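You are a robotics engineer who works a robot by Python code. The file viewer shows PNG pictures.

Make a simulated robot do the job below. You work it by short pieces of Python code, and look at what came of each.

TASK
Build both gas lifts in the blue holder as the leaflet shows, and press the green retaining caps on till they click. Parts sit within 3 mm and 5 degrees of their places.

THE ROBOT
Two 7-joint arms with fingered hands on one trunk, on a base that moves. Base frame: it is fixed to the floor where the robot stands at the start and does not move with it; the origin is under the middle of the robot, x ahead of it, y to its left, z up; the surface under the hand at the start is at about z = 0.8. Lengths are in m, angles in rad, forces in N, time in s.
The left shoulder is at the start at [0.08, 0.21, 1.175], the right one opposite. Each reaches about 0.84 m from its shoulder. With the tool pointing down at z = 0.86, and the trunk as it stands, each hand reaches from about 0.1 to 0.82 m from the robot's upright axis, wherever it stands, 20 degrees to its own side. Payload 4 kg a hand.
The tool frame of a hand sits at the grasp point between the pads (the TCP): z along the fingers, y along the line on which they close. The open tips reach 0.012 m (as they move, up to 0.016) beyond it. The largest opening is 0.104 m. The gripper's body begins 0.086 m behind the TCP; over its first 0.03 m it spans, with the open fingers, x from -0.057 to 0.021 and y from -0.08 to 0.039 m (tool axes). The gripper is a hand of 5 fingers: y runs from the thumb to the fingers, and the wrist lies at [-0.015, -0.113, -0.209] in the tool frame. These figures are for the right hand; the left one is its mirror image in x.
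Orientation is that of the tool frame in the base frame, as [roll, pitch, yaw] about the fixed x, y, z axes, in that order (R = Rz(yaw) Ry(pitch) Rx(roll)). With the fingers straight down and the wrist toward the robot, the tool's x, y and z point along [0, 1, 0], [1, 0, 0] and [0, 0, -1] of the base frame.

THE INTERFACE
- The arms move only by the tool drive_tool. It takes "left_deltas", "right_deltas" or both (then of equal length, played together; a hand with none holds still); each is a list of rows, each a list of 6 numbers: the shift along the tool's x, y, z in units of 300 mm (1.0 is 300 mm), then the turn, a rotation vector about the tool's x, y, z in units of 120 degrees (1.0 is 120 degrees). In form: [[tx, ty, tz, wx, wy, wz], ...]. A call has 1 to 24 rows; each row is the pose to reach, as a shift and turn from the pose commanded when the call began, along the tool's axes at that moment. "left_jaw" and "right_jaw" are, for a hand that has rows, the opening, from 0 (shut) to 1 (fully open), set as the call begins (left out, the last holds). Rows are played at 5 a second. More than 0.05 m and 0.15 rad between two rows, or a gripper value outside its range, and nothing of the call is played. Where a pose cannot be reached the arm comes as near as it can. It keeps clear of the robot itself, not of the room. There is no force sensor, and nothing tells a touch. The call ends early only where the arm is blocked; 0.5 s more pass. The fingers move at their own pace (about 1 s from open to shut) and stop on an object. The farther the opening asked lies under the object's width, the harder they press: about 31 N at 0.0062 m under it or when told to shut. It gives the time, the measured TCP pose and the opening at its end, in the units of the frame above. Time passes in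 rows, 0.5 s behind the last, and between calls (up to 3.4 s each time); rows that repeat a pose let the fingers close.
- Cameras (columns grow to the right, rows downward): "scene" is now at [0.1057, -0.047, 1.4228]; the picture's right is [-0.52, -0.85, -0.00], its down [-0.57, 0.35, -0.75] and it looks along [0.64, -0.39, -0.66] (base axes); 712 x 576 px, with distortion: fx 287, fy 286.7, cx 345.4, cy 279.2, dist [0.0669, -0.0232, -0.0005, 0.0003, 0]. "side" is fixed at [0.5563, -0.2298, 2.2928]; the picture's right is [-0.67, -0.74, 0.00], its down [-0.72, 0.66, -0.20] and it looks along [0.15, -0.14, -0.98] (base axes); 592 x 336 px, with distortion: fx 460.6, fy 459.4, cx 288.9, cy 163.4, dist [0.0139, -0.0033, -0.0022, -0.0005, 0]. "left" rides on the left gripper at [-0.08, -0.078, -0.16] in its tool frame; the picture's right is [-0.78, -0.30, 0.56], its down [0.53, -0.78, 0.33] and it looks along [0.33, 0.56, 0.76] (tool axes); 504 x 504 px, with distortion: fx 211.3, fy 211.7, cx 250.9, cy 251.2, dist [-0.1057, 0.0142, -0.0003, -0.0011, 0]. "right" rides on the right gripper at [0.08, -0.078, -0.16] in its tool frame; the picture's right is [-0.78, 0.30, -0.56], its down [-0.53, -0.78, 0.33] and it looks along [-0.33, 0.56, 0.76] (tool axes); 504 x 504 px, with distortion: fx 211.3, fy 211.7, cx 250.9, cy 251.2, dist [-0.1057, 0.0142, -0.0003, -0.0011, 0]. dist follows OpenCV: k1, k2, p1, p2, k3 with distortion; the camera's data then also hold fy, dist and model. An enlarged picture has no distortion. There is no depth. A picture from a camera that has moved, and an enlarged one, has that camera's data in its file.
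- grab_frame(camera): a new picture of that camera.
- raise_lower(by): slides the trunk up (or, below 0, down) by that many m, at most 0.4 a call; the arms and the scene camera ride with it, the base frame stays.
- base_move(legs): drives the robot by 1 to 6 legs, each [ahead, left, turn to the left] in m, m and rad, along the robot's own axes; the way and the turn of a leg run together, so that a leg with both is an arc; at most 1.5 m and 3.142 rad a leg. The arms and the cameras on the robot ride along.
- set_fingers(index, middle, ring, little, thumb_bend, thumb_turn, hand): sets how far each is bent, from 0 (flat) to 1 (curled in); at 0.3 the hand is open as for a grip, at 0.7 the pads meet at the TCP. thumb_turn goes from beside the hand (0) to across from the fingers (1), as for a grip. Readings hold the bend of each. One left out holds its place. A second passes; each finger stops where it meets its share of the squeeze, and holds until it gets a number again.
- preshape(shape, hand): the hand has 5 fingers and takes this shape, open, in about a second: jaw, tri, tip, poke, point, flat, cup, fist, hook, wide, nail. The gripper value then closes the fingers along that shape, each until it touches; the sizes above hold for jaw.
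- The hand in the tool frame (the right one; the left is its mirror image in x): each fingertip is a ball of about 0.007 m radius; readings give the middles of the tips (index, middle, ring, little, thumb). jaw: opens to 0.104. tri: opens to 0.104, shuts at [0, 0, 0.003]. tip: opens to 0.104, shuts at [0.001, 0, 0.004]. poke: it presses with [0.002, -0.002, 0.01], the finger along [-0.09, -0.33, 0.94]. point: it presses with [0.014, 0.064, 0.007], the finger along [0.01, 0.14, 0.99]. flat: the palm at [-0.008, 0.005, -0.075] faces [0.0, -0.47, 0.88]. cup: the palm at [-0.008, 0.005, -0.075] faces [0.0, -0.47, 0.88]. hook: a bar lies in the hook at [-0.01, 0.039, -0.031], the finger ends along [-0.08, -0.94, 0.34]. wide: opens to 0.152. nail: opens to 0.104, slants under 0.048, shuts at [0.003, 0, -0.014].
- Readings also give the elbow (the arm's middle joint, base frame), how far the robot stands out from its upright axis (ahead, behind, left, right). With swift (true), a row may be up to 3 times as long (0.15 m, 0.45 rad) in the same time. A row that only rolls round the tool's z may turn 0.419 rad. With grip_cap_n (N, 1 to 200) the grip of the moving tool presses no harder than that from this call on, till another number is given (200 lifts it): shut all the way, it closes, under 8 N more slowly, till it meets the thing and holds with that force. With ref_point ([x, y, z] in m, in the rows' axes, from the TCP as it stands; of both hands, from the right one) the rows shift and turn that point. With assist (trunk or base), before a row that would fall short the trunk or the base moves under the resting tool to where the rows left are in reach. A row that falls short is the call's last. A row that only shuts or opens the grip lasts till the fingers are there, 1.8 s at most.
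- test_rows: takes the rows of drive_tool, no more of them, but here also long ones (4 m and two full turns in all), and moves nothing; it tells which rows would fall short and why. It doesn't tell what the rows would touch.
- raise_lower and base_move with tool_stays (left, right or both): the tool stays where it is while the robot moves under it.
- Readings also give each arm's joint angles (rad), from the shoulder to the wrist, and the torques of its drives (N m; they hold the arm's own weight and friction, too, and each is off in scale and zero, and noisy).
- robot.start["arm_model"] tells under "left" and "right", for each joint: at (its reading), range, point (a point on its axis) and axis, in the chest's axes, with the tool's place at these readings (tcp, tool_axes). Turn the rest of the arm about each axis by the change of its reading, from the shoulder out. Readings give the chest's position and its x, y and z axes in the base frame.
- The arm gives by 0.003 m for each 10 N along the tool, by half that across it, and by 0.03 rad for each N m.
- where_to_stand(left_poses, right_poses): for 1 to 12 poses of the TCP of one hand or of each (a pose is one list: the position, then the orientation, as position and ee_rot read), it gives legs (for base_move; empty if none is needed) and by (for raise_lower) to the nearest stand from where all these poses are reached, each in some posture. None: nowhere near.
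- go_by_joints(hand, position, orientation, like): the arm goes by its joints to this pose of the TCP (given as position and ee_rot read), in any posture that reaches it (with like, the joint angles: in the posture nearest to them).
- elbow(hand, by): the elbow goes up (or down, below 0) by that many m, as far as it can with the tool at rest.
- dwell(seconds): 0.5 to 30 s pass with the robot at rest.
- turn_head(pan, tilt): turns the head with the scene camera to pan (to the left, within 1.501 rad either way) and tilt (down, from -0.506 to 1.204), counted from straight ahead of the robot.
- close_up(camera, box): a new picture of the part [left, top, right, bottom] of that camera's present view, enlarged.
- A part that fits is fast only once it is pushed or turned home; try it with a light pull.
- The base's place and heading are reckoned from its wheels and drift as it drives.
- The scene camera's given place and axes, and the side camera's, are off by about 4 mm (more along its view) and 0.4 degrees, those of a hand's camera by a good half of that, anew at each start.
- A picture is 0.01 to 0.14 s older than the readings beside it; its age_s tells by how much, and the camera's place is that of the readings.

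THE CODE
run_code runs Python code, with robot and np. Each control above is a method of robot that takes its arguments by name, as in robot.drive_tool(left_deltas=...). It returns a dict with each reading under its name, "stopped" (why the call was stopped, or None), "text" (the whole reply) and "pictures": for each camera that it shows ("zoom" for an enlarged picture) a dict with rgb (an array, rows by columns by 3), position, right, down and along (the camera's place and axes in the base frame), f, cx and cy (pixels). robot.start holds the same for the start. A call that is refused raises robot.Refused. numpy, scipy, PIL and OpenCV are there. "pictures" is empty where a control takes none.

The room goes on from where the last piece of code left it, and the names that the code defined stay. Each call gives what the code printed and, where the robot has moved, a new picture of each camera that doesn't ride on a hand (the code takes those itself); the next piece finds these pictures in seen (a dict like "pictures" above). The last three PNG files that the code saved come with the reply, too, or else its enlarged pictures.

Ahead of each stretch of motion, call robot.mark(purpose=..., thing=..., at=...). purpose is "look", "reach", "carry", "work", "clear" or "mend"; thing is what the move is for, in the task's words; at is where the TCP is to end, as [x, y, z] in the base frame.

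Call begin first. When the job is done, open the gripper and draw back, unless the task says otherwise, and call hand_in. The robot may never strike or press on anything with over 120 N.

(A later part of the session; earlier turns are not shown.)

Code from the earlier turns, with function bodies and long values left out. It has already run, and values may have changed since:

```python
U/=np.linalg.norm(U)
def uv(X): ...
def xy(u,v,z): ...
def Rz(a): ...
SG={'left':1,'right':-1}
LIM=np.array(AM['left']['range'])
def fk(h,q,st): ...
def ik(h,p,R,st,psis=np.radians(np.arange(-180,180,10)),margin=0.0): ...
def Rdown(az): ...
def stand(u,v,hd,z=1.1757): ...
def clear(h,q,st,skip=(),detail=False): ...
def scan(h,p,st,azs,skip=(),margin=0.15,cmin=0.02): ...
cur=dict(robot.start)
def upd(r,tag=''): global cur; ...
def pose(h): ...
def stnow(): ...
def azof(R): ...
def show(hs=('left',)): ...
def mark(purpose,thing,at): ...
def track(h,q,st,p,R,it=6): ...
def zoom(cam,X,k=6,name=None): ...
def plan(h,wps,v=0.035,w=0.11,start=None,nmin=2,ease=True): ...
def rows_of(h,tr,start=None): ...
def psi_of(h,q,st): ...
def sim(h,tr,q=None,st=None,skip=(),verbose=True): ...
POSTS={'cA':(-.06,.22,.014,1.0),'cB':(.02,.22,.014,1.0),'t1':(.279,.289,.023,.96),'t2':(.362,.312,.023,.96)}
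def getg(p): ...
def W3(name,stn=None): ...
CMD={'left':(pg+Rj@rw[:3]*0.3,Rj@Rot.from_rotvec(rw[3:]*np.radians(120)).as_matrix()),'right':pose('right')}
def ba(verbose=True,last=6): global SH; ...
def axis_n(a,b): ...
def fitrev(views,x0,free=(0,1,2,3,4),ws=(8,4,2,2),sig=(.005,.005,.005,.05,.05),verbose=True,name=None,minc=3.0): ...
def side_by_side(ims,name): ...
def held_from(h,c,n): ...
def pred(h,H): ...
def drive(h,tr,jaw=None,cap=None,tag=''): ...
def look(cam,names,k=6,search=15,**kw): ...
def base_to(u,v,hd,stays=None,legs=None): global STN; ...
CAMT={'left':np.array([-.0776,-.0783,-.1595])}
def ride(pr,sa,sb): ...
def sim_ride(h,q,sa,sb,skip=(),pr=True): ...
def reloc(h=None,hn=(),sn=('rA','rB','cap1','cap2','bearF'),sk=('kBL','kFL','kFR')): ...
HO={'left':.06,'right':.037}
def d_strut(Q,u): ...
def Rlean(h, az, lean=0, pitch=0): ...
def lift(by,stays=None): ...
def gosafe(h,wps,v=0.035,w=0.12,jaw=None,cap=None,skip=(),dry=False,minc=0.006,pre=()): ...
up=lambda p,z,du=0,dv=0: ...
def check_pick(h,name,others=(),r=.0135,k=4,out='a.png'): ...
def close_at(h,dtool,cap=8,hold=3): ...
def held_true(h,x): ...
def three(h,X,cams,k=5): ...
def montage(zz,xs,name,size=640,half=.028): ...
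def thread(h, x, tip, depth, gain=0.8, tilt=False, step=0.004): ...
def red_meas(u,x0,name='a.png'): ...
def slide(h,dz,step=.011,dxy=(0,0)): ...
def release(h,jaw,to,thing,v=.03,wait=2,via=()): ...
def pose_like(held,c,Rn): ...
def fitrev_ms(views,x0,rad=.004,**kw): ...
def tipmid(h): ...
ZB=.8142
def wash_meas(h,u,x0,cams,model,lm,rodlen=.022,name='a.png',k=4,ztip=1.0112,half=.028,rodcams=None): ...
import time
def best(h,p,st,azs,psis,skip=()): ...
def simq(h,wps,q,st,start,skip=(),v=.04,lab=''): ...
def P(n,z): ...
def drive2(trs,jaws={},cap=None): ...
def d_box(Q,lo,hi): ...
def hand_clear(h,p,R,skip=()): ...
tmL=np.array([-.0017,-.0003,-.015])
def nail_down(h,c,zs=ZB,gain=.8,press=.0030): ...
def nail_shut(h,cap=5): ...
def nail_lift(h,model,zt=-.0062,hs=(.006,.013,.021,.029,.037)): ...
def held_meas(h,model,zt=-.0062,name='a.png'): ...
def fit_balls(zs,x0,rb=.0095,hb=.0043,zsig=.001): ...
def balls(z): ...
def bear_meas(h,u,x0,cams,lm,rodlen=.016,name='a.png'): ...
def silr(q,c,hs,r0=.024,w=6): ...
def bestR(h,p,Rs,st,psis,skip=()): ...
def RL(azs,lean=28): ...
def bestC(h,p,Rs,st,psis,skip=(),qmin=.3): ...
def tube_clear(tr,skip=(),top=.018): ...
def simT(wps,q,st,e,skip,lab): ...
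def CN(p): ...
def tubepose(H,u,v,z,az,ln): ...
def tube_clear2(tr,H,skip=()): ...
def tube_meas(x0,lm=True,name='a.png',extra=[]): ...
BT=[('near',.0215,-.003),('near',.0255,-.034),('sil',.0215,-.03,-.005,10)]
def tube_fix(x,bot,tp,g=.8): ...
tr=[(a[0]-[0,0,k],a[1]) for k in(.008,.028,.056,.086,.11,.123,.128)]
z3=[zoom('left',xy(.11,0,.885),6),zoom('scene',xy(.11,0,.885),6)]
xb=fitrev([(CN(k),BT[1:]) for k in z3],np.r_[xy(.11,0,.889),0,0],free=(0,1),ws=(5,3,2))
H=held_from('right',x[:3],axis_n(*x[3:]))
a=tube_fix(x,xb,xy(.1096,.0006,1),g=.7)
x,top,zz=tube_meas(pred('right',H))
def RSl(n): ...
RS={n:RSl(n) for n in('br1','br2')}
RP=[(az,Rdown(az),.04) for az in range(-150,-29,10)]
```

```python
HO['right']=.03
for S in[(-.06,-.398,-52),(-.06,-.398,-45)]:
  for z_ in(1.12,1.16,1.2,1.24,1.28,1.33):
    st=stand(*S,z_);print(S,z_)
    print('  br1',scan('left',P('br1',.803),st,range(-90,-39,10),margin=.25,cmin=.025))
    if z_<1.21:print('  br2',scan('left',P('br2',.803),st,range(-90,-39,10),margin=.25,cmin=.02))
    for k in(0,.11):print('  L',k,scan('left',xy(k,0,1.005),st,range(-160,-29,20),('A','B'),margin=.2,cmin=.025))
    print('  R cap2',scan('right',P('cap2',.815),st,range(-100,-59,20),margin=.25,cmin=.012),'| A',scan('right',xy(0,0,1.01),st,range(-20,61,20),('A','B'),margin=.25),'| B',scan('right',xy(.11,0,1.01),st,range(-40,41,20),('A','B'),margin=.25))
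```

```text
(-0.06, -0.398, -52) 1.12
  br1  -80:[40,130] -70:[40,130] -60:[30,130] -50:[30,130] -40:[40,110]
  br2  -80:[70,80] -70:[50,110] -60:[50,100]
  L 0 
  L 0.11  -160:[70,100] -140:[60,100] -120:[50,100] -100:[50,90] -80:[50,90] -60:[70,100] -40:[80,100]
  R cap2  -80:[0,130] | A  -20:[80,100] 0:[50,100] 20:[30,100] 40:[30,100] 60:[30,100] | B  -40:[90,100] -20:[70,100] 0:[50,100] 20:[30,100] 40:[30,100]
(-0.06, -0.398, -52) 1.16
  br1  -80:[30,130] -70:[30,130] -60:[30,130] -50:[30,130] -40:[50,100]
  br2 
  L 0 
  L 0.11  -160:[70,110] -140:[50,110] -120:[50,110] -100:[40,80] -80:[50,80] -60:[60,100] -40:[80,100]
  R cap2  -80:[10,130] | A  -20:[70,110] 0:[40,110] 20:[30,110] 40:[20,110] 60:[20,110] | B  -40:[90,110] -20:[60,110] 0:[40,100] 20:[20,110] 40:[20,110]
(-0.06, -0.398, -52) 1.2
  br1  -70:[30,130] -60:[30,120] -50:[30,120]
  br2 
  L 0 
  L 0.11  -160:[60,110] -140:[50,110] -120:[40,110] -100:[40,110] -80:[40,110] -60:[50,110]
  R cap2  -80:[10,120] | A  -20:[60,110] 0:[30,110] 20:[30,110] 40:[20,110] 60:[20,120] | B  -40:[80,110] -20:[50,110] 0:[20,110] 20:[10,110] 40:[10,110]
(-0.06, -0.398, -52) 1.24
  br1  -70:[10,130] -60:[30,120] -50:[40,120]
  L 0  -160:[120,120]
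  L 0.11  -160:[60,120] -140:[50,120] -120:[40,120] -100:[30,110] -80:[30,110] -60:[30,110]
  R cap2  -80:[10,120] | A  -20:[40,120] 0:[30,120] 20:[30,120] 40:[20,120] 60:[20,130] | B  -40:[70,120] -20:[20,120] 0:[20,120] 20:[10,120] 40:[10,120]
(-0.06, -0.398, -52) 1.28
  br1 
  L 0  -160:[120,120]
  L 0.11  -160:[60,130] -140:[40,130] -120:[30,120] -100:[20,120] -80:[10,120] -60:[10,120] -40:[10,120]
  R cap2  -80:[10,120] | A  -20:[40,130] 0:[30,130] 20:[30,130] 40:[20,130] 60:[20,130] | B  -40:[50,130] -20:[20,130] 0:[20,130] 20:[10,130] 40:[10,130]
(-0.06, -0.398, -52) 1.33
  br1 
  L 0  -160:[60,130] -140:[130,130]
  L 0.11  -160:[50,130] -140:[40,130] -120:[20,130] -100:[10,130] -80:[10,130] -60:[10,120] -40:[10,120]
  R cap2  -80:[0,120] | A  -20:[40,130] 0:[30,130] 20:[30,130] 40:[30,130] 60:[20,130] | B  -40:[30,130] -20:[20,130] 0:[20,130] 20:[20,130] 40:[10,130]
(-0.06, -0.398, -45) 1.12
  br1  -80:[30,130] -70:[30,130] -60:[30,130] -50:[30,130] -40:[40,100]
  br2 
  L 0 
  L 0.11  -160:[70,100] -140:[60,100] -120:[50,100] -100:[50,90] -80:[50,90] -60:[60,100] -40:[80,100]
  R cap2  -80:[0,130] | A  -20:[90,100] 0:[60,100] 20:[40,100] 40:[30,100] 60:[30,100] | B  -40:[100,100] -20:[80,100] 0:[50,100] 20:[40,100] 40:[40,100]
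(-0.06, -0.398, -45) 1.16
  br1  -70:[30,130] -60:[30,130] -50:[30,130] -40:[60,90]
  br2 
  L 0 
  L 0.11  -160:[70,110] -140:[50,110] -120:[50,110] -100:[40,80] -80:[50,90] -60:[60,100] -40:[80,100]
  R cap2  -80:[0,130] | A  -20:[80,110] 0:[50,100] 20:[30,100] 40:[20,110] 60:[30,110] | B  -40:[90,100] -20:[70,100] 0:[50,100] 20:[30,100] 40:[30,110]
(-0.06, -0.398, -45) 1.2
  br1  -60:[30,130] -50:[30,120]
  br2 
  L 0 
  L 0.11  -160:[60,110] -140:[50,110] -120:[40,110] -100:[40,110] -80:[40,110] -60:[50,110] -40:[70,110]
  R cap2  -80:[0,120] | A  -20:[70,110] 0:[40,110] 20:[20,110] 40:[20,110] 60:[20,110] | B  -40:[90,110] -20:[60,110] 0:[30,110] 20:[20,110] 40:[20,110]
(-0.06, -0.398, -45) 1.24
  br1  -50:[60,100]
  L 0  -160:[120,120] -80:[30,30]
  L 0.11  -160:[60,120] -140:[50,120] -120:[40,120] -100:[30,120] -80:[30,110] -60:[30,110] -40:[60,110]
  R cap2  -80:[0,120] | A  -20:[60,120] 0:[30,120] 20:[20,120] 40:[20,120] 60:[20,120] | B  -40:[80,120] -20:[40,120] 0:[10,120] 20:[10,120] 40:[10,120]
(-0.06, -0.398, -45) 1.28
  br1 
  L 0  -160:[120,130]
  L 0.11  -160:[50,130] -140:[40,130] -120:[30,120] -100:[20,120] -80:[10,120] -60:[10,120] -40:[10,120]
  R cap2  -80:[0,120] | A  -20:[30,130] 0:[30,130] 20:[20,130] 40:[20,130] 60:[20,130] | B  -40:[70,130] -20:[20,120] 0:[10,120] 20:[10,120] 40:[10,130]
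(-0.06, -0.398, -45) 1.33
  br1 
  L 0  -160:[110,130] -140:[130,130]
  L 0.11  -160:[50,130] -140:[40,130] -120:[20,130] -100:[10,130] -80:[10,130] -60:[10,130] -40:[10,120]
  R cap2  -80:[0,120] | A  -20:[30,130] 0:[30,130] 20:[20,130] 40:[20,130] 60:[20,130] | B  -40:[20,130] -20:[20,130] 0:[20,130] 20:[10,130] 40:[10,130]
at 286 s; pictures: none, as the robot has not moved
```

```python
def setpsi(h,q,st,pr,psi):
    c=[(np.abs(qq-q).sum(),qq) for ps,qq,m in ik(h,pr[0],pr[1],st,np.radians([psi]))];return min(c,key=lambda a:a[0])[1]
sa=stnow();ql=np.array(cur['left_joint angles'])
for S,z_,psi,az in[((-.06,-.398,-53),1.12,None,-65),((-.06,-.398,-53),1.12,65,-67),((-.06,-.398,-57),1.12,70,-68),((-.06,-.398,-55),1.09,70,-68)]:
    sb=stand(*S,sa[3]);sc=stand(*S,z_);dz=sa[3]-z_;print(S,z_,psi,az);Rw=Rdown(az);e=ride(CMD['left'],sa,sb)
    q,e=simq('left',[(xy(.0,.12,e[0][2]+.02),Rdown(-80)),(xy(-.045,.27,.90+dz),Rw)],ql,sb,e,lab='fwd');e=ride(e,sb,sc)
    print('   low',{k:round(v*1000) for k,v in clear('left',q,sc,(),True).items() if v<.06},psi_of('left',q,sc))
    if psi:
        E0=fk('left',q,sc)[3];q=setpsi('left',q,sc,e,psi);print('   elbow by',fk('left',q,sc)[3][2]-E0[2],{k:round(v*1000) for k,v in clear('left',q,sc,(),True).items() if v<.06})
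    pw=np.r_[W3('br2')[:2],ZB+.035]-Rw@tmL
    q,e=simq('left',[(xy(.04,.345,.875),Rw),(up(pw,.022,-.05,0),Rw),(pw,Rw)],q,sc,e,lab='to br2')
    q,e=simq('left',[(pw-[0,0,.031],Rw)],q,sc,e);print(q)
    for azp in(-100,-130):
        q2,e2=simq('left',[(pw,Rw),(up(pw,.022,-.05,0),Rw),(xy(.04,.345,.875),Rw),(xy(-.04,.26,.92),Rdown(-75)),(xy(-.015,.14,.99),Rdown((azp-80)/2)),(xy(.07,.06,1.015),Rdown(azp)),(xy(.11,0,1.014),Rdown(azp)),(xy(.11,0,.995),Rdown(azp))],q,sc,e,('B',),lab='to B %d'%azp);print(q2)
```

```text
(-0.06, -0.398, -53) 1.12 None -65
   fwd rows 10 err 0.000 lim j5 0.15 psi 32 {}
   low {'table': 21} 31.810437664954062
   to br2 rows 9 err 0.000 lim j5 0.40 psi 40 {'leaf': 18, 'wall': 37, 'table': 28, 'A': 16, 'hleaf': 36, 'hwall': 37, 'hstrut': 47, 'hrack': 46}
    rows 3 err 0.000 lim j3 0.51 psi 39 {'leaf': 20, 'wall': 38, 'A': 10, 'hwall': 38, 'hstrut': 38}
[ 0.7133  1.1744 -0.741   0.5415  1.0512 -1.0588 -0.664 ]
   to B -100 rows 19 err 0.000 lim j5 0.02 psi 39 {'leaf': 20, 'wall': 38, 'table': 37, 'A': 15, 'hleaf': 34, 'hwall': 38, 'hstrut': 44, 'hA': 36}
[ 1.0809  1.0714 -0.7512  2.1024  1.4827 -1.8492 -0.0576]
   to B -130 rows 22 err 0.000 lim j5 0.00 psi 45 {'leaf': 20, 'wall': 38, 'table': 37, 'A': 15, 'hleaf': 33, 'hwall': 38, 'hstrut': 44, 'hA': 48}
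[ 1.0739  1.1647 -0.8436  1.8877  1.7677 -1.8382 -0.5542]
(-0.06, -0.398, -53) 1.12 65 -67
   fwd rows 10 err 0.000 lim j5 0.15 psi 32 {}
   low {'table': 23} 32.009861747868236
   elbow by 0.0908261283504338 {'shelf': -12}
   to br2 rows 9 err 0.000 lim j0 0.26 psi 68 {'leaf': 24, 'shelf': 2, 'wall': 37, 'hleaf': 39, 'hwall': 37, 'hstrut': 48, 'hrack': 47}
    rows 3 err 0.000 lim j3 0.48 psi 68 {'leaf': 26, 'wall': 38, 'A': 40, 'hwall': 38, 'hstrut': 39}
[ 0.778   1.29   -1.2377  0.51    1.5372 -0.9481 -0.6831]
   to B -100 rows 19 err 0.000 lim j0 0.13 psi 74 {'leaf': 25, 'shelf': -26, 'wall': 37, 'A': 36, 'hleaf': 34, 'hwall': 37, 'hstrut': 46, 'hA': 36}
[ 1.3964  1.503  -1.1512  2.1024  1.7911 -1.3248 -0.0919]
   to B -130 rows 22 err 0.000 lim j0 0.18 psi 69 {'leaf': 25, 'shelf': -17, 'wall': 37, 'A': 48, 'hleaf': 33, 'hwall': 37, 'hstrut': 46, 'hA': 48}
[ 1.2649  1.4492 -1.1423  1.8877  2.0047 -1.516  -0.6594]
(-0.06, -0.398, -57) 1.12 70 -68
   fwd rows 11 err 0.000 lim j5 0.11 psi 31 {}
   low {'table': 21} 30.86942187050241
   elbow by 0.11035730187053416 {'shelf': -11}
   to br2 rows 9 err 0.000 lim j0 0.13 psi 73 {'leaf': 26, 'shelf': 3, 'wall': 37, 'hleaf': 40, 'hwall': 37, 'hstrut': 49, 'hrack': 47}
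    rows 3 err 0.000 lim j3 0.55 psi 72 {'leaf': 29, 'wall': 38, 'A': 43, 'hwall': 38, 'hstrut': 40}
[ 0.9162  1.2976 -1.3272  0.5843  1.6116 -0.9402 -0.6867]
   to B -100 rows 19 err 0.000 lim j0 0.03 psi 70 {'leaf': 28, 'shelf': -18, 'wall': 37, 'A': 36, 'hleaf': 34, 'hwall': 37, 'hstrut': 47, 'hA': 36}
[ 1.5023  1.4458 -1.1039  2.1393  1.788  -1.3899 -0.098 ]
   to B -130 rows 22 err 0.000 lim j0 0.04 psi 74 {'leaf': 28, 'shelf': -18, 'wall': 37, 'A': 48, 'hleaf': 33, 'hwall': 37, 'hstrut': 46, 'hA': 48}
[ 1.4158  1.5057 -1.1846  1.9282  2.0753 -1.4672 -0.6969]
(-0.06, -0.398, -55) 1.09 70 -68
   fwd rows 11 err 0.000 lim j5 0.14 psi 32 {}
   low {'table': 9} 32.03240747137158
   elbow by 0.10770676473697494 {'shelf': -15}
   to br2 rows 9 err 0.000 lim j0 0.20 psi 73 {'leaf': 29, 'shelf': -1, 'wall': 37, 'A': 44, 'hleaf': 40, 'hwall': 37, 'hstrut': 49, 'hrack': 47}
    rows 3 err 0.000 lim j3 0.55 psi 73 {'leaf': 32, 'wall': 38, 'A': 37, 'hwall': 38, 'hstrut': 40}
[ 0.869   1.3506 -1.3189  0.5896  1.612  -0.9822 -0.6481]
   to B -100 rows 19 err 0.000 lim j0 0.07 psi 80 {'leaf': 31, 'shelf': -29, 'wall': 37, 'A': 36, 'hleaf': 34, 'hwall': 37, 'hstrut': 47, 'hA': 36}
[ 1.4857  1.6552 -1.1119  2.0798  1.9557 -1.2827 -0.1132]
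   to B -130 rows 22 err 0.000 lim j0 0.11 psi 74 {'leaf': 31, 'shelf': -19, 'wall': 37, 'A': 42, 'hleaf': 33, 'hwall': 37, 'hstrut': 46, 'hA': 48}
[ 1.3346  1.5721 -1.119   1.872   2.1326 -1.501  -0.6615]
at 286 s; pictures: none, as the robot has not moved
```

```python
def simr(h,wps,q,st,start,skip=(),v=.05):
    tr=plan(h,wps,v,w=.2,start=start);Dm={};mm=9
    for p,R in tr:
        q,e=track(h,q,st,p,R);m=np.minimum(q-LIM[:,0],LIM[:,1]-q);mm=min(mm,m.min() if e<1e-3 else -1)
        for k,d in clear(h,q,st,skip,True).items():Dm[k]=min(Dm.get(k,9),d)
    return q,tr[-1],Dm,mm
res=[];t=time.time()
for u in(-.06,-.035):
 for hd in(-50,-56,-62):
  for z_ in(1.12,1.15,1.18):
   for psi in(36,44,52):
    for az in(-62,-70,-78):
        sc=stand(u,-.398,hd,z_);Rw=Rdown(az);e=(xy(-.04,.28,.90),Rw);sol=[a for a in ik('left',e[0],e[1],sc,np.radians([psi]),.1) if abs(a[1][2])<2.4 and a[1][1]>-.3 and a[1][5]<0]
        if not sol:continue
        pw=np.r_[W3('br2')[:2],ZB+.035]-Rw@tmL
        q,e2,D,m=simr('left',[(xy(.04,.345,.875),Rw),(up(pw,.022,-.05,0),Rw),(pw,Rw),(pw-[0,0,.031],Rw)],sol[0][1],sc,e)
        D['shelf']=min(D['shelf'],clear('left',sol[0][1],sc,(),True)['shelf'])
        if m>.15 and q[3]>.25:res.append((min(D['leaf'],D['A'],D['shelf']),u,hd,z_,psi,az,{k:round(D[k]*1000) for k in('leaf','A','shelf','table')},round(q[3],2),round(psi_of('left',q,sc))))
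print(time.time()-t)
for r_ in sorted(res,key=lambda a:-a[0])[:16]:print(r_[1:])
```

```text
4.9747819900512695
(-0.06, -56, 1.12, 52, -70, {'leaf': 30, 'A': 25, 'shelf': 27, 'table': 82}, np.float64(0.53), 57)
(-0.06, -56, 1.15, 52, -70, {'leaf': 24, 'A': 33, 'shelf': 28, 'table': 99}, np.float64(0.46), 56)
(-0.035, -56, 1.15, 52, -70, {'leaf': 24, 'A': 25, 'shelf': 44, 'table': 99}, np.float64(0.55), 56)
(-0.06, -56, 1.12, 52, -62, {'leaf': 25, 'A': 30, 'shelf': 23, 'table': 77}, np.float64(0.65), 57)
(-0.06, -56, 1.15, 44, -70, {'leaf': 22, 'A': 26, 'shelf': 48, 'table': 79}, np.float64(0.46), 49)
(-0.06, -56, 1.12, 44, -62, {'leaf': 23, 'A': 22, 'shelf': 43, 'table': 56}, np.float64(0.65), 50)
(-0.035, -50, 1.12, 52, -62, {'leaf': 21, 'A': 25, 'shelf': 27, 'table': 79}, np.float64(0.6), 57)
(-0.06, -50, 1.12, 44, -70, {'leaf': 22, 'A': 21, 'shelf': 36, 'table': 65}, np.float64(0.37), 49)
(-0.035, -56, 1.12, 52, -62, {'leaf': 24, 'A': 21, 'shelf': 38, 'table': 78}, np.float64(0.72), 57)
(-0.035, -56, 1.15, 52, -78, {'leaf': 21, 'A': 23, 'shelf': 50, 'table': 102}, np.float64(0.39), 56)
(-0.035, -50, 1.12, 52, -70, {'leaf': 25, 'A': 20, 'shelf': 31, 'table': 85}, np.float64(0.48), 56)
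(-0.06, -56, 1.12, 52, -78, {'leaf': 27, 'A': 20, 'shelf': 33, 'table': 88}, np.float64(0.37), 56)
(-0.06, -56, 1.15, 52, -62, {'leaf': 20, 'A': 36, 'shelf': 24, 'table': 94}, np.float64(0.59), 57)
(-0.06, -50, 1.12, 44, -62, {'leaf': 20, 'A': 26, 'shelf': 33, 'table': 58}, np.float64(0.51), 50)
(-0.035, -56, 1.15, 52, -62, {'leaf': 19, 'A': 27, 'shelf': 40, 'table': 94}, np.float64(0.67), 57)
(-0.06, -56, 1.15, 52, -78, {'leaf': 19, 'A': 31, 'shelf': 34, 'table': 102}, np.float64(0.28), 55)
at 286 s; pictures: none, as the robot has not moved
```

```python
L3=(-.055,-.398,-56);z_=1.14;sb=stand(*L3,sa[3]);sc=stand(*L3,z_);dz=sa[3]-z_;Rw=Rdown(-70)
e=ride(CMD['left'],sa,sb);print(np.round(uv(e[0]),3),azof(e[1]))
q,e=simq('left',[(xy(.02,.12,e[0][2]+.005),Rdown(-82)),(xy(-.04,.28,.90+dz),Rw)],ql,sb,e,lab='fwd');e=ride(e,sb,sc)
print('   low',{k:round(v*1000) for k,v in clear('left',q,sc,(),True).items() if v<.06},psi_of('left',q,sc))
E0=fk('left',q,sc)[3];q=setpsi('left',q,sc,e,50);print('   elbow by',fk('left',q,sc)[3][2]-E0[2],{k:round(v*1000) for k,v in clear('left',q,sc,(),True).items() if v<.06})
pw=np.r_[W3('br2')[:2],ZB+.035]-Rw@tmL
q,e=simq('left',[(xy(.04,.345,.875),Rw),(up(pw,.022,-.05,0),Rw),(pw,Rw),(pw-[0,0,.031],Rw)],q,sc,e,lab='to br2')
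for azp,mid in((-100,(-.0,.17,.975)),(-120,(-.0,.17,.975)),(-110,(.0,.16,.97))):
    q2,e2=simq('left',[(pw,Rw),(up(pw,.022,-.05,0),Rw),(xy(.04,.345,.875),Rw),(xy(-.025,.27,.915),Rdown(-78)),(xy(*mid),Rdown(-92)),(xy(.07,.07,1.008),Rdown(azp)),(xy(.11,0,1.014),Rdown(azp)),(xy(.11,0,.995),Rdown(azp))],q,sc,e,('B',),lab='to B %d'%azp);print(q2)
    Rb=Rdown(-65);pb=np.r_[W3('br1')[:2],ZB+.035]-Rb@tmL
    q3,e3=simq('left',[(xy(.11,0,1.02),Rdown(azp)),(xy(.07,.07,1.015),Rdown(azp)),(xy(*mid),Rdown(-92)),(xy(-.025,.27,.915),Rdown(-75)),(xy(.04,.345,.875),Rb),(pb,Rb),(pb-[0,0,.031],Rb)],q2,sc,e2,('B',),lab='   br1')
print('with the trunk raised')
q2,e2=simq('left',[(pw,Rw),(up(pw,.022,-.05,0),Rw),(xy(.04,.345,.875),Rw),(xy(-.03,.28,.90),Rdown(-75))],q,sc,e,lab='out');sd=stand(*L3,1.24);e2=ride(e2,sc,sd)
q2,e2=simq('left',[(xy(-.02,.17,1.0),Rdown(-85)),(xy(.06,.06,1.015),Rdown(-90)),(xy(.11,0,1.014),Rdown(-90)),(xy(.11,0,.995),Rdown(-90))],q2,sd,e2,('B',),lab='to B')
```

```text
[ 0.137 -0.017  1.154] -96.0899040581321
   fwd rows 11 err 0.000 lim j5 0.16 psi 32 {}
   low {'table': 40} 31.73112275814618
   elbow by 0.04268195785829787 {'shelf': 35}
   to br2 rows 10 err 0.000 lim j0 0.27 psi 55 {'leaf': 24, 'shelf': 46, 'wall': 37, 'A': 27, 'hleaf': 43, 'hwall': 37, 'hstrut': 42}
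   to B -100 rows 19 err 0.000 lim j0 0.20 psi 56 {'leaf': 11, 'shelf': 30, 'wall': 37, 'A': 34, 'hleaf': 11, 'hwall': 37, 'hstrut': 48, 'hA': 36}
[ 1.4119  1.2126 -1.032   2.1601  1.6181 -1.5678 -0.1041]
      br1 rows 18 err 0.000 lim j0 0.21 psi 53 {'leaf': 10, 'shelf': 31, 'wall': 38, 'A': 40, 'hleaf': 10, 'hwall': 38, 'hA': 40}
   to B -120 rows 20 err 0.000 lim j0 0.20 psi 55 {'leaf': 7, 'shelf': 29, 'wall': 37, 'A': 34, 'hleaf': 7, 'hwall': 37, 'hstrut': 48, 'hA': 43}
[ 1.3441  1.2097 -1.0232  2.0175  1.7775 -1.6426 -0.4665]
      br1 rows 19 err 0.000 lim j0 0.20 psi 54 {'leaf': 8, 'shelf': 30, 'wall': 38, 'A': 49, 'hleaf': 8, 'hwall': 38, 'hA': 50}
   to B -110 rows 19 err 0.000 lim j0 0.18 psi 55 {'leaf': 14, 'shelf': 28, 'wall': 37, 'A': 34, 'hleaf': 14, 'hwall': 37, 'hstrut': 48, 'hA': 39}
[ 1.3834  1.2072 -1.0264  2.0895  1.7021 -1.5988 -0.2925]
      br1 rows 18 err 0.000 lim j0 0.18 psi 53 {'leaf': 12, 'shelf': 28, 'wall': 38, 'A': 44, 'hleaf': 12, 'hwall': 38, 'hA': 44}
with the trunk raised
   out rows 10 err 0.000 lim j0 0.25 psi 50 {'leaf': 25, 'shelf': 42, 'wall': 37, 'A': 33, 'hleaf': 41, 'hwall': 37, 'hstrut': 48, 'hrack': 48}
   to B rows 11 err 0.000 lim j0 0.05 psi 46 {'leaf': 31, 'shelf': 23, 'A': 29, 'hleaf': 31, 'hA': 29}
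at 286 s; pictures: none, as the robot has not moved
```

```python
p0,R0=CMD['right'];s1=stand(.025,-.398,-23,1.27);HO['right']=.07
for pk in[(xy(.30,-.22,.95),Rlean('right',35,0,20)),(xy(.33,-.22,.93),Rlean('right',30,0,25)),(xy(.33,-.21,.93),Rlean('right',20,0,25))]:
    pr=ride(pk,sc,sa);print('now',np.round(uv(pr[0]),3),azof(pr[1]))
    q,e=simq('right',[(up(p0,.05),R0),pr],np.array(cur['right_joint angles']),sa,CMD['right'],('B',));sim_ride('right',q,sa,sb,pr=False)
    for s_,u in((sc,.11),(s1,0)):
        p_,R_=ride(pr,sa,s_);c=p_+R_@CAMT['right'];ax=R_@np.array([-.33,.56,.76]);d=xy(u,0,1.012)-c
        print('  ',np.round(uv(p_),3),'view',np.degrees(np.arccos(d@ax/np.linalg.norm(d))).round(),'elev',np.degrees(np.arcsin(-d[2]/np.linalg.norm(d))).round(),{k:round(v*1000) for k,v in clear('right',q,s_,(),True).items() if v<.08})
sim_ride('left',ql,sa,sb)
```

```text
now [ 0.184 -0.13   1.21 ] 146.9689524621928
    rows 17 err 0.000 lim j5 0.50 psi 39 {'A': 38, 'hA': 38}
right ride {}
   [ 0.3  -0.22  0.95] view 27.0 elev 8.0 {}
   [ 0.226 -0.055  1.08 ] view 14.0 elev 28.0 {}
now [ 0.173 -0.102  1.19 ] 141.96895246219276
    rows 16 err 0.000 lim j5 0.56 psi 36 {'A': 38, 'hA': 38}
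right ride {}
   [ 0.33 -0.22  0.93] view 31.0 elev 4.0 {}
   [ 0.251 -0.039  1.06 ] view 20.0 elev 23.0 {}
now [ 0.163 -0.106  1.19 ] 131.9689524621928
    rows 15 err 0.000 lim j3 0.67 psi 35 {'A': 38, 'hA': 38}
right ride {}
   [ 0.33 -0.21  0.93] view 36.0 elev 4.0 {}
   [ 0.245 -0.031  1.06 ] view 26.0 elev 24.0 {}
[[ 0.061 -0.359  1.154  0.482 -0.392]
 [ 0.02  -0.298  1.154  0.403 -0.475]
 [ 0.003 -0.226  1.154  0.3   -0.525]
 [ 0.012 -0.153  1.154  0.186 -0.537]
 [ 0.046 -0.087  1.154  0.075 -0.508]
 [ 0.133 -0.021  1.154 -0.055 -0.398]]
left ride {}
at 286 s; pictures: none, as the robot has not moved
```

```python
pk=(xy(.32,-.21,.94),Rlean('right',12,0,20));pr=ride(pk,sc,sa)
release('right',.070/.104,pr,'second black tube',via=[(up(p0,.045),R0),(up(p0,.075,.008,-.012),R0)],v=.032,wait=3)
x,top,zz=tube_meas(np.r_[xy(.1095,0,.856),0,0])
```

```text
rows 18 err 0.0000 lim 0.52 psi 37 q [ 0.92  0.73 -1.11  2.01  1.3  -1.32 -0.46] {'leaf': 0.08, 'B': 0.007, 'A': 0.034}
  meas-cmd mm [-1.1 -2.2 -0.8] rot mrad [ 0.4  1.1 -2.4]
t 291.1 base uv [ 0.4817 -0.3923  1.4012] hd 56.0
right uv [ 165.9 -117.1 1199.4] az 123.8 tilt [-16.27 -10.97] w 0.0713 psi 37 elbow [0.5363 0.0167 1.1676] q [0.932, 0.716, -1.115, 2.032, 1.295, -1.316, -0.452]
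left cap1 off mm [ 0.2  -0.79] d 18.44 inl 0.81 
left cap2 off mm [ 0.24 -0.64] d 18.37 inl 0.88 
left kFL off mm [ 0.05 -0.72] 20 20 
left kFR off mm [ 0.35 -0.83] 20 20 
scene cap1 off mm [-0.38  0.54] d 18.56 inl 0.91 
scene cap2 off mm [-0.23  0.49] d 18.23 inl 0.91 
scene kFL off mm [-0.44  0.53] 18 20 
scene kFR off mm [-0.26  0.54] 20 20 
side rA off mm [0.06 0.01] d 29.17 inl 1.00 
side rB off mm [-0.02 -0.03] d 29.17 inl 1.00 
side cap1 off mm [-0.31 -3.66] d 15.64 inl 0.21 REJ
side cap2 off mm [-4.01  2.64] d 18.48 inl 0.29 REJ
right kFL no edges
right kFR off mm [-0.64 -0.33] 20 20 
right cap1 off mm [-0.73 -0.14] d 18.35 inl 0.90 
BA n 605 rms px 0.18 frame [ 0.6534 -0.164  -0.4219] sd [0.3281 0.3427 0.8925]
  out ('right', 55) kFR [ 0.0808 -1.9531]
  out ('right', 64) kBR [-2.5926 -0.7167]
rev [109.9   -1.12 855.74] tilt deg [0.01 0.39] inl 283 of 540
top [109.93  -0.15 998.94]
at 291 s; pictures: scene, side, a.png
```

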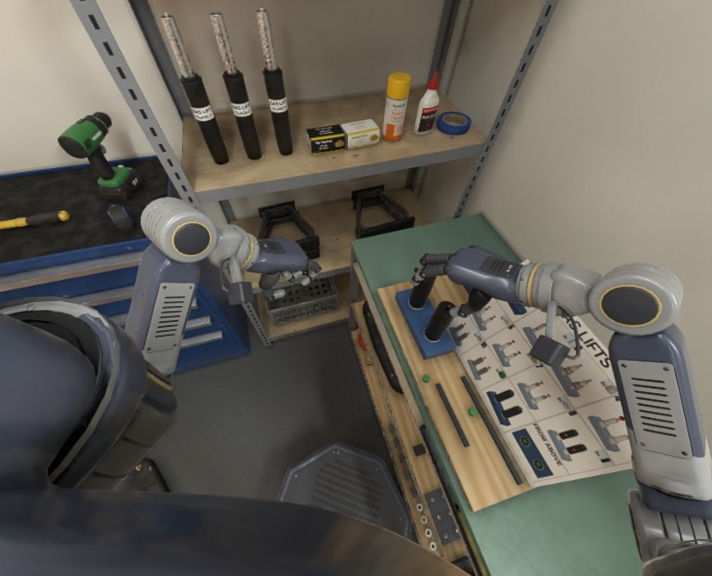

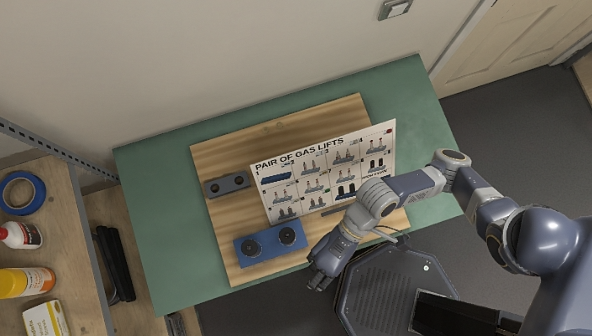

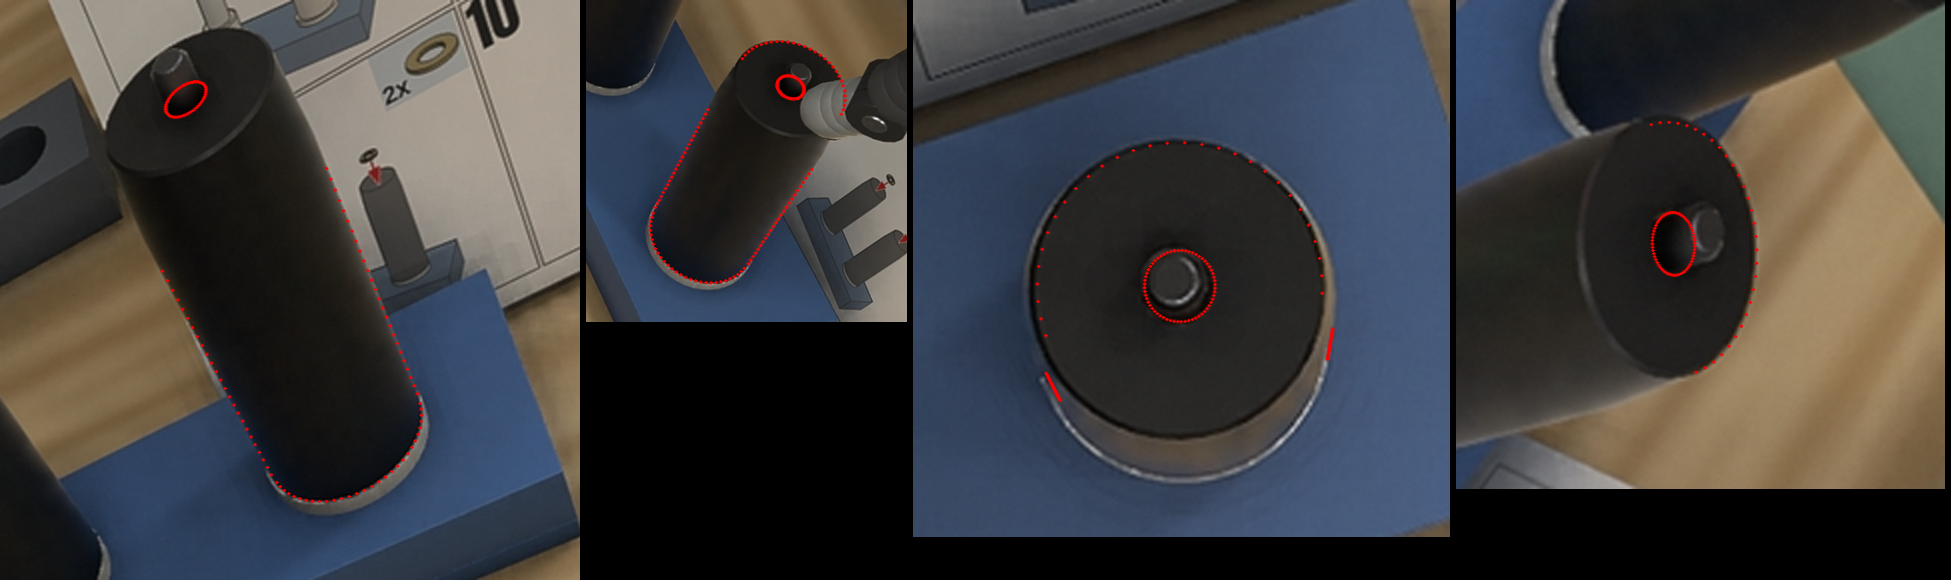

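```python
sa=stnow();sb=stand(*L3,sa[3])
for h in SG:sim_ride(h,np.array(cur[h+'_joint angles']),sa,sb,pr=False)
mark('reach','first brass washer',P('br2',.804))
base_to(*L3)
reloc('left',('cap1','cap2','kFR'),sn=('rA','rB','cap1','cap2'));show(('left','right'))
```

```text
left ride {}
right ride {}
t 296.2 base uv [-0.0533 -0.4013  1.4015] hd -55.6
left uv [ 134.2  -20.  1154.8] az -95.6 tilt [ 0.19 -0.77] w 0.0337 psi 26 elbow [-0.1682 -0.0552  1.1333] q [1.3, 0.522, -1.061, 2.222, 0.976, -1.772, -0.323]
right uv [ 318.2 -209.6 1199.2] az 12.3 tilt [-4.41 19.07] w 0.0713 psi 37 elbow [ 0.3067 -0.6081  1.1715] q [0.93, 0.717, -1.114, 2.032, 1.295, -1.318, -0.449]
left meas-cmd [-2.1 -0.5  1.3] [ 2.5 13.6  2.9]
right meas-cmd [-2.3  1.4 -1. ] [ 4.  -0.4  0.4]
scene rA off mm [ 3.3  -0.29] d 29.11 inl 1.00 
scene rB off mm [ 3.32 -0.61] d 29.02 inl 1.00 
scene cap1 off mm [ 1.68 -1.83] d 18.40 inl 0.82 
scene cap2 off mm [ 2.06 -2.68] d 18.07 inl 0.94 
BA n 609 rms px 0.18 frame [ 0.652  -0.1656 -0.4279] sd [0.8129 0.8691 1.3111]
  out ('right', 55) kFR [ 0.0809 -1.953 ]
  out ('right', 64) kBR [-2.5924 -0.7166]
scene kBL off mm [-0.12 -0.12] 20 18 
scene kFL off mm [-0.12 -0.18] 20 20 
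scene kFR off mm [-0.2  -0.03] 20 20 
left cap1 off mm [0.54 1.13] d 18.16 inl 0.79 
left cap2 off mm [0.74 1.13] d 17.86 inl 0.91 
left kFR no edges
BA n 614 rms px 0.18 frame [ 0.652  -0.1656 -0.4279] sd [0.6735 0.7119 1.1953]
('scene', 131) [-0.04 -0.06  0.12  0.02  0.07  0.05]
('left', 131) true-given (tool axes) [ 1.9 -1.3  0.2] true cam in read tool [ -78.9  -79.3 -159. ] rot [-0.1  0.6 -0.3]
  out ('right', 55) kFR [ 0.0782 -1.9607]
  out ('right', 64) kBR [-2.5909 -0.7128]
t 296.2 base uv [-0.053  -0.4011  1.4015] hd -55.3
left uv [ 132.2  -18.6 1154.8] az -95.2 tilt [ 0.19 -0.77] w 0.0337 psi 26 elbow [-0.17   -0.0557  1.1333] q [1.3, 0.522, -1.061, 2.222, 0.976, -1.772, -0.323]
right uv [ 317.4 -207.1 1199.2] az 12.6 tilt [-4.52 19.04] w 0.0713 psi 37 elbow [ 0.3083 -0.6056  1.1715] q [0.93, 0.717, -1.114, 2.032, 1.295, -1.318, -0.449]
at 296 s; pictures: scene, side, 1356_zoom.png, 1357_zoom.png, 1358_zoom.png
```

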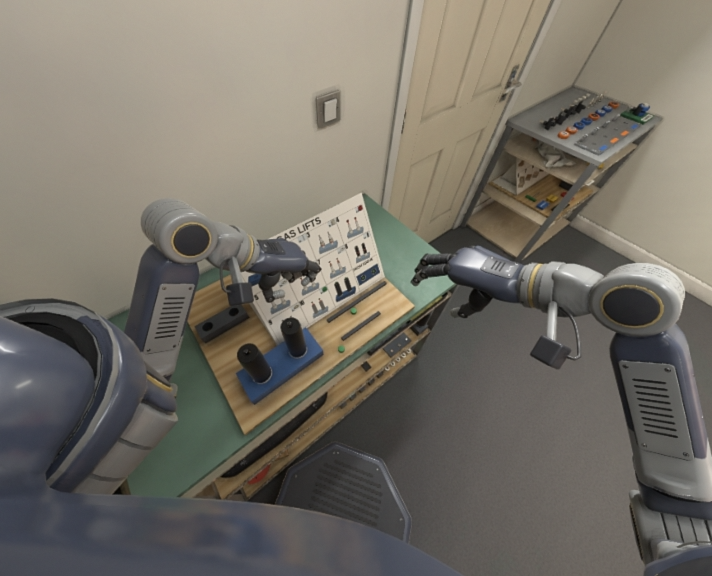

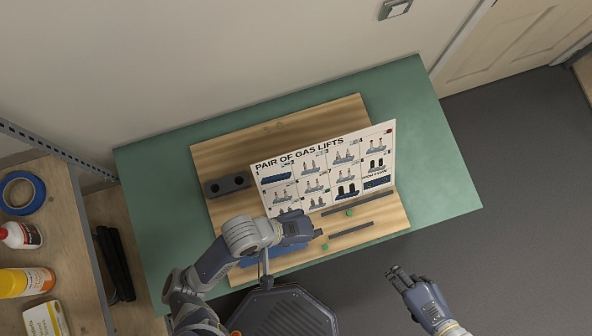

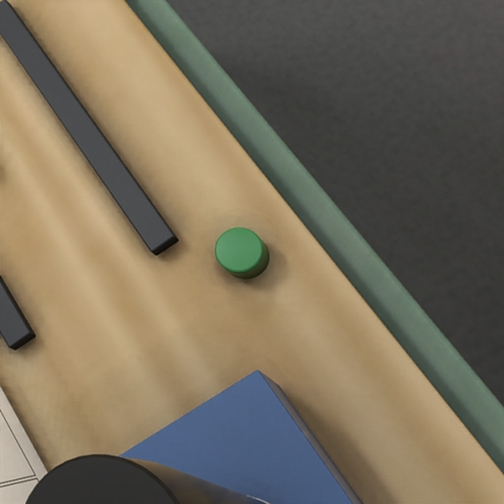

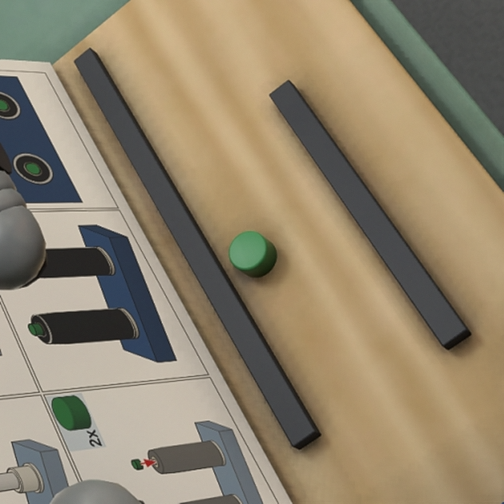

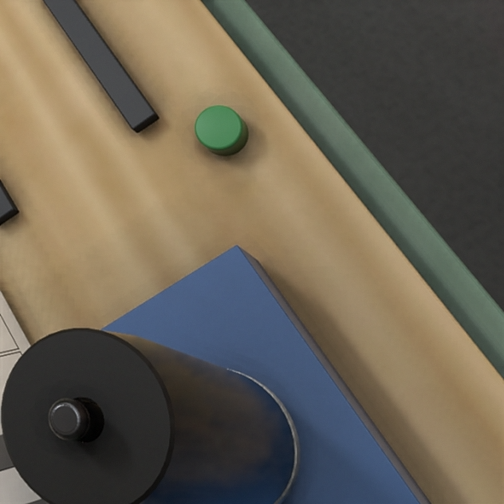

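```python
CMD['left']=(CMD['left'][0]-.002*U,Rz(.002)@CMD['left'][1]);CMD['right']=(pose('right')[0],CMD['right'][1])
Rw=Rdown(-70);sa=stnow();dz=sa[3]-1.14
gosafe('left',[(xy(.02,.12,1.16),Rdown(-82)),(xy(-.04,.28,.90+dz),Rw)],v=.038,jaw=.033/.104)
sa=stnow();sc=sa[:3]+(1.14,)
for h in SG:sim_ride(h,np.array(cur[h+'_joint angles']),sa,sc,pr=False)
lift(1.14-sa[3]);show(('left','right'))
q=np.array(cur['left_joint angles']);st=stnow();q2=setpsi('left',q,st,CMD['left'],50);by=fk('left',q2,st)[3][2]-fk('left',q,st)[3][2];print(by,clear('left',q2,st,(),True))
```

```text
rows 11 err 0.0000 lim 0.17 psi 32 q [ 1.49  0.94 -0.71  1.36  1.15 -1.64 -0.79] {}
      hand {}
  meas-cmd mm [-1.5  2.  -3.4] rot mrad [ 5.8 15.6 -0.2]
t 298.9 base uv [-0.0528 -0.4011  1.4002] hd -55.3
left uv [ -41.5  282.  1158.1] az -70.0 tilt [ 0.07 -0.95] w 0.0335 psi 31 elbow [-0.2333  0.0138  1.2097] q [1.478, 0.941, -0.689, 1.344, 1.145, -1.655, -0.798]
left ride {'leaf': 0.096, 'shelf': 0.088, 'table': 0.041}
right ride {}
left meas-cmd [-1.9  1.4 -2.8]
right meas-cmd [-1.7  0.1  0.4]
t 302.6 base uv [-0.0528 -0.4011  1.1398] hd -55.3
left uv [-41.9 281.4 898.5] az -70.1 tilt [ 0.41 -0.7 ] w 0.0335 psi 32 elbow [-0.237   0.0149  0.9506] q [1.491, 0.946, -0.707, 1.347, 1.161, -1.644, -0.794]
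right uv [ 315.7 -207.   939.4] az 12.6 tilt [-4.4  19.07] w 0.0713 psi 37 elbow [ 0.3084 -0.6038  0.9056] q [0.929, 0.717, -1.11, 2.033, 1.295, -1.319, -0.447]
0.04219024506060953 {'leaf': np.float64(0.12573691909593826), 'shelf': np.float64(0.03639891102818715), 'wall': np.float64(0.12386524267886063), 'table': np.float64(0.08417707475600661), 'B': np.float64(0.2258382778102467), 'A': np.float64(0.13912520859012684), 'body': np.float64(0.1991424245812678)}
at 303 s; pictures: scene, side
```

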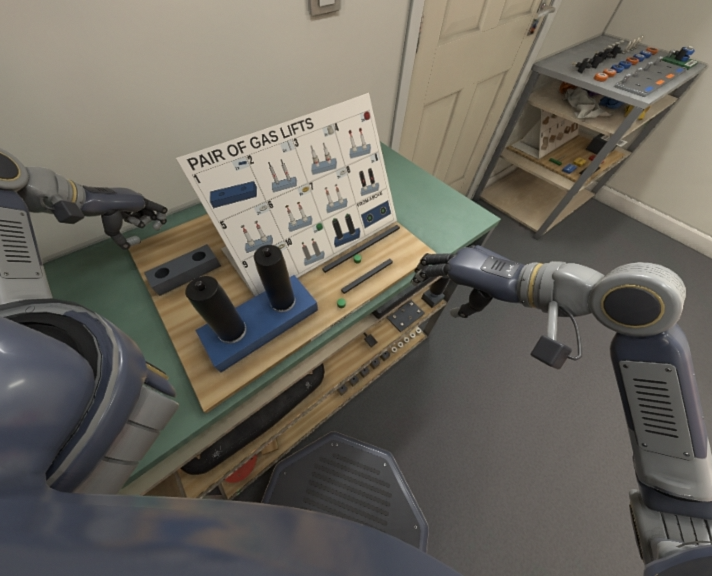

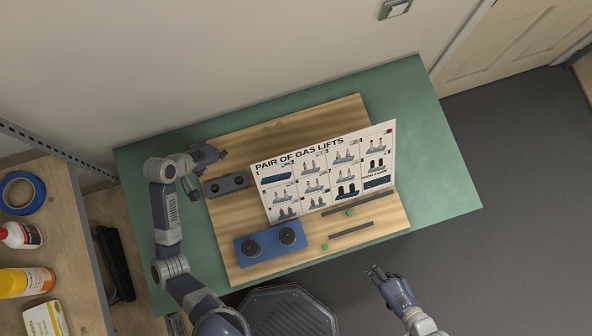

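```python
upd(robot.elbow(hand='left',by=.04));show()
look('scene',['rA','rB','cap1','cap2','kFL','kFR'],search=8);look('left',['rA','rB'],search=8);ba(False,last=2)
pw=np.r_[W3('br2')[:2],ZB+.035]-Rw@tmL
wps=[(xy(.04,.345,.875),Rw),(up(pw,.022,-.05,0),Rw),(pw,Rw)]
q,e=simq('left',wps,np.array(cur['left_joint angles']),stnow(),CMD['left']);q,e=simq('left',[(pw-[0,0,.031],Rw)],q,stnow(),e);print(q)
tr=plan('left',wps,.03,start=CMD['left']);print(robot.test_rows(left_deltas=rows_of('left',tr+[(pw-[0,0,.03],Rw)],CMD['left']))['text'][:600])
```

```text
t 303.5 base uv [-0.0528 -0.4011  1.1402] hd -55.3
left uv [-41.7 281.9 897.4] az -70.0 tilt [ 0.21 -0.84] w 0.0334 psi 48 elbow [-0.2782  0.0152  0.9863] q [1.623, 1.075, -0.995, 1.346, 1.375, -1.48, -0.742]
scene rA off mm [ 0.05 -0.07] d 29.12 inl 1.00 
scene rB off mm [ 0.1  -0.13] d 29.10 inl 1.00 
scene cap1 off mm [ 0.09 -0.14] d 18.25 inl 0.82 
scene cap2 off mm [ 0.14 -0.01] d 18.13 inl 0.84 
scene kFL off mm [ 0.2  -0.24] 20 20 
scene kFR off mm [ 0.12 -0.17] 20 20 
left rA off mm [ 0.98 -0.75] d 29.31 inl 0.89 
left rB off mm [ 1.22 -0.71] d 29.34 inl 0.88 
BA n 622 rms px 0.18 frame [ 0.6517 -0.1658 -0.4278] sd [0.4789 0.4967 1.012 ]
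('left', 134) true-given (tool axes) [ 3.4 -1.5  0.5] true cam in read tool [ -78.1  -78.9 -159.9] rot [-0.2 -0.   0.3]
('scene', 134) [-0.   -0.06 -0.05 -0.11  0.2   0.03]
  out ('right', 55) kFR [ 0.0799 -1.9616]
  out ('right', 64) kBR [-2.5846 -0.709 ]
    rows 9 err 0.000 lim j0 0.31 psi 53 {'leaf': 21, 'wall': 37, 'A': 32, 'hleaf': 43, 'hwall': 37}
    rows 3 err 0.000 lim j3 0.43 psi 53 {'leaf': 22, 'wall': 38, 'A': 23, 'hwall': 38, 'hstrut': 42}
[ 0.8037  1.2093 -0.9777  0.4679  1.3503 -1.0116 -0.8265]
every row is in reach
left fingertips at the last pose, as now bent (base frame): [[0.897, -0.524, 0.815], [0.91, -0.498, 0.848], [0.927, -0.496, 0.856], [0.938, -0.495, 0.863], [0.901, -0.475, 0.816]]
at 304 s; pictures: scene, side, 1370_zoom.png, 1372_zoom.png, 1373_zoom.png
```

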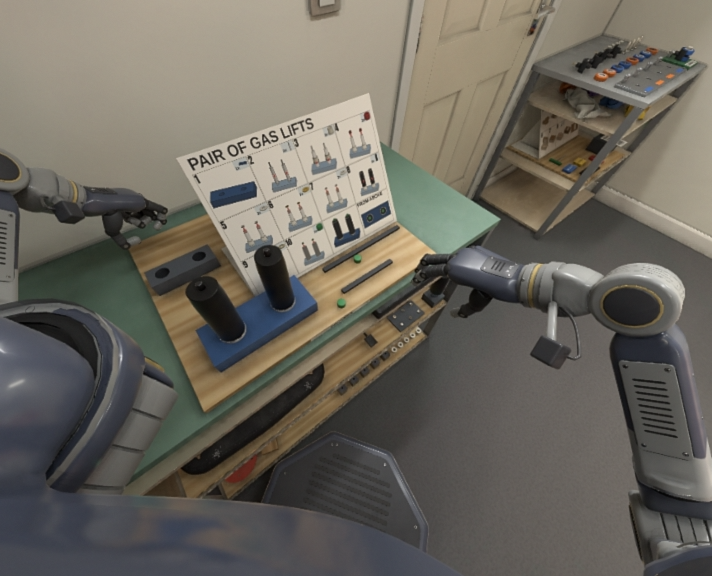

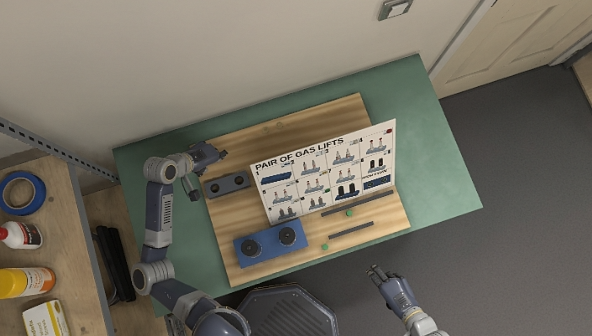

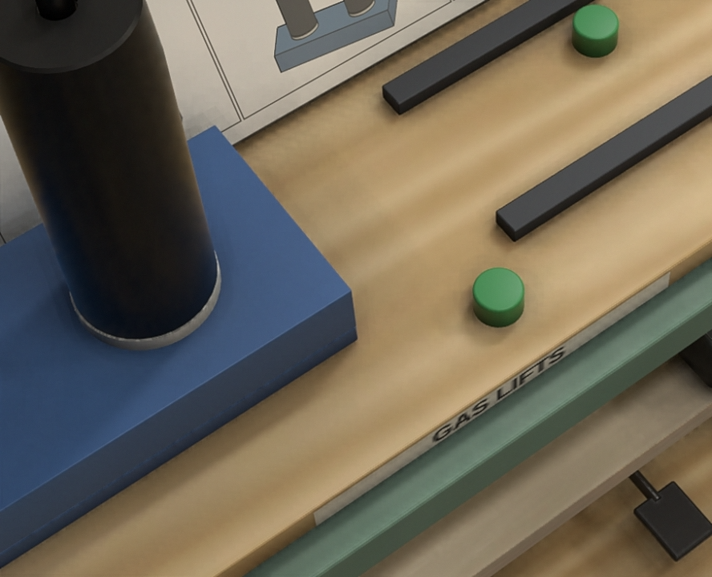

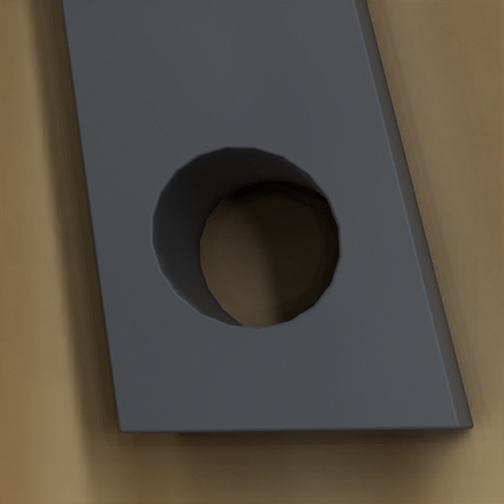

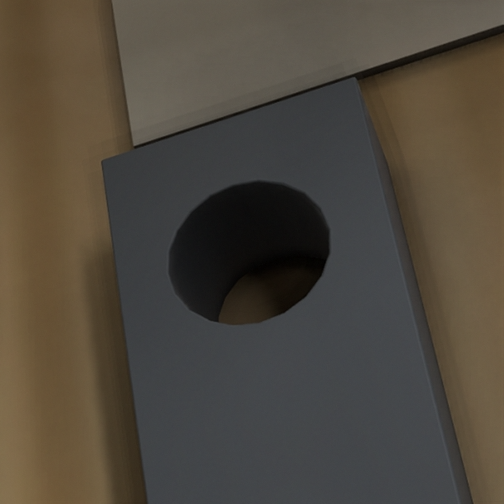

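```python
drive('left',tr);show();print({k:round(v*1000) for k,v in clear('left',np.array(cur['left_joint angles']),stnow(),(),True).items() if v<.06})
d=check_pick('left','br2',('br1','rB'),r=.011,k=4)
za=zoom('side',xy(.03,.12,1.03),3);zb=zoom('scene',xy(0,.05,1.03),2)
side_by_side([np.asarray(za['rgb']),np.asarray(zb['rgb'])],'b.png')
```

```text
meas-cmd mm [-1.1  1.3 -3.2] rot mrad [-0.4 15.1 -1.2]
t 306.9 base uv [-0.0531 -0.4009  1.1413] hd -55.3
left uv [200.6 367.2 831. ] az -70.1 tilt [ 0.38 -0.78] w 0.0334 psi 52 elbow [-0.0889  0.0972  1.0354] q [0.834, 1.234, -0.962, 0.539, 1.332, -1.073, -0.773]
{'leaf': 22, 'wall': 40, 'A': 32}
left br2 off mm [0.21 1.55] d 10.98 inl 0.72 
left br1 off mm [0.22 1.35] d 10.81 inl 0.30 REJ
left rB out of view
BA n 623 rms px 0.18 frame [ 0.6519 -0.1658 -0.4277] sd [0.4629 0.4696 0.9904]
('left', 135) true-given (tool axes) [ 1.8 -1.5  0.6] true cam in read tool [ -78.1  -79.5 -159.6] rot [-0.   0.3 -0.1]
  out ('right', 55) kFR [ 0.0792 -1.9658]
  out ('right', 64) kBR [-2.5796 -0.7072]
true [199.5 366.4 831.2] part in tool [-2.7  1.5 15.2] tips [-0.002, 0.024, -0.0141] [-0.0026, -0.0251, -0.0153]
at 307 s; pictures: scene, side, a.png, b.png
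```

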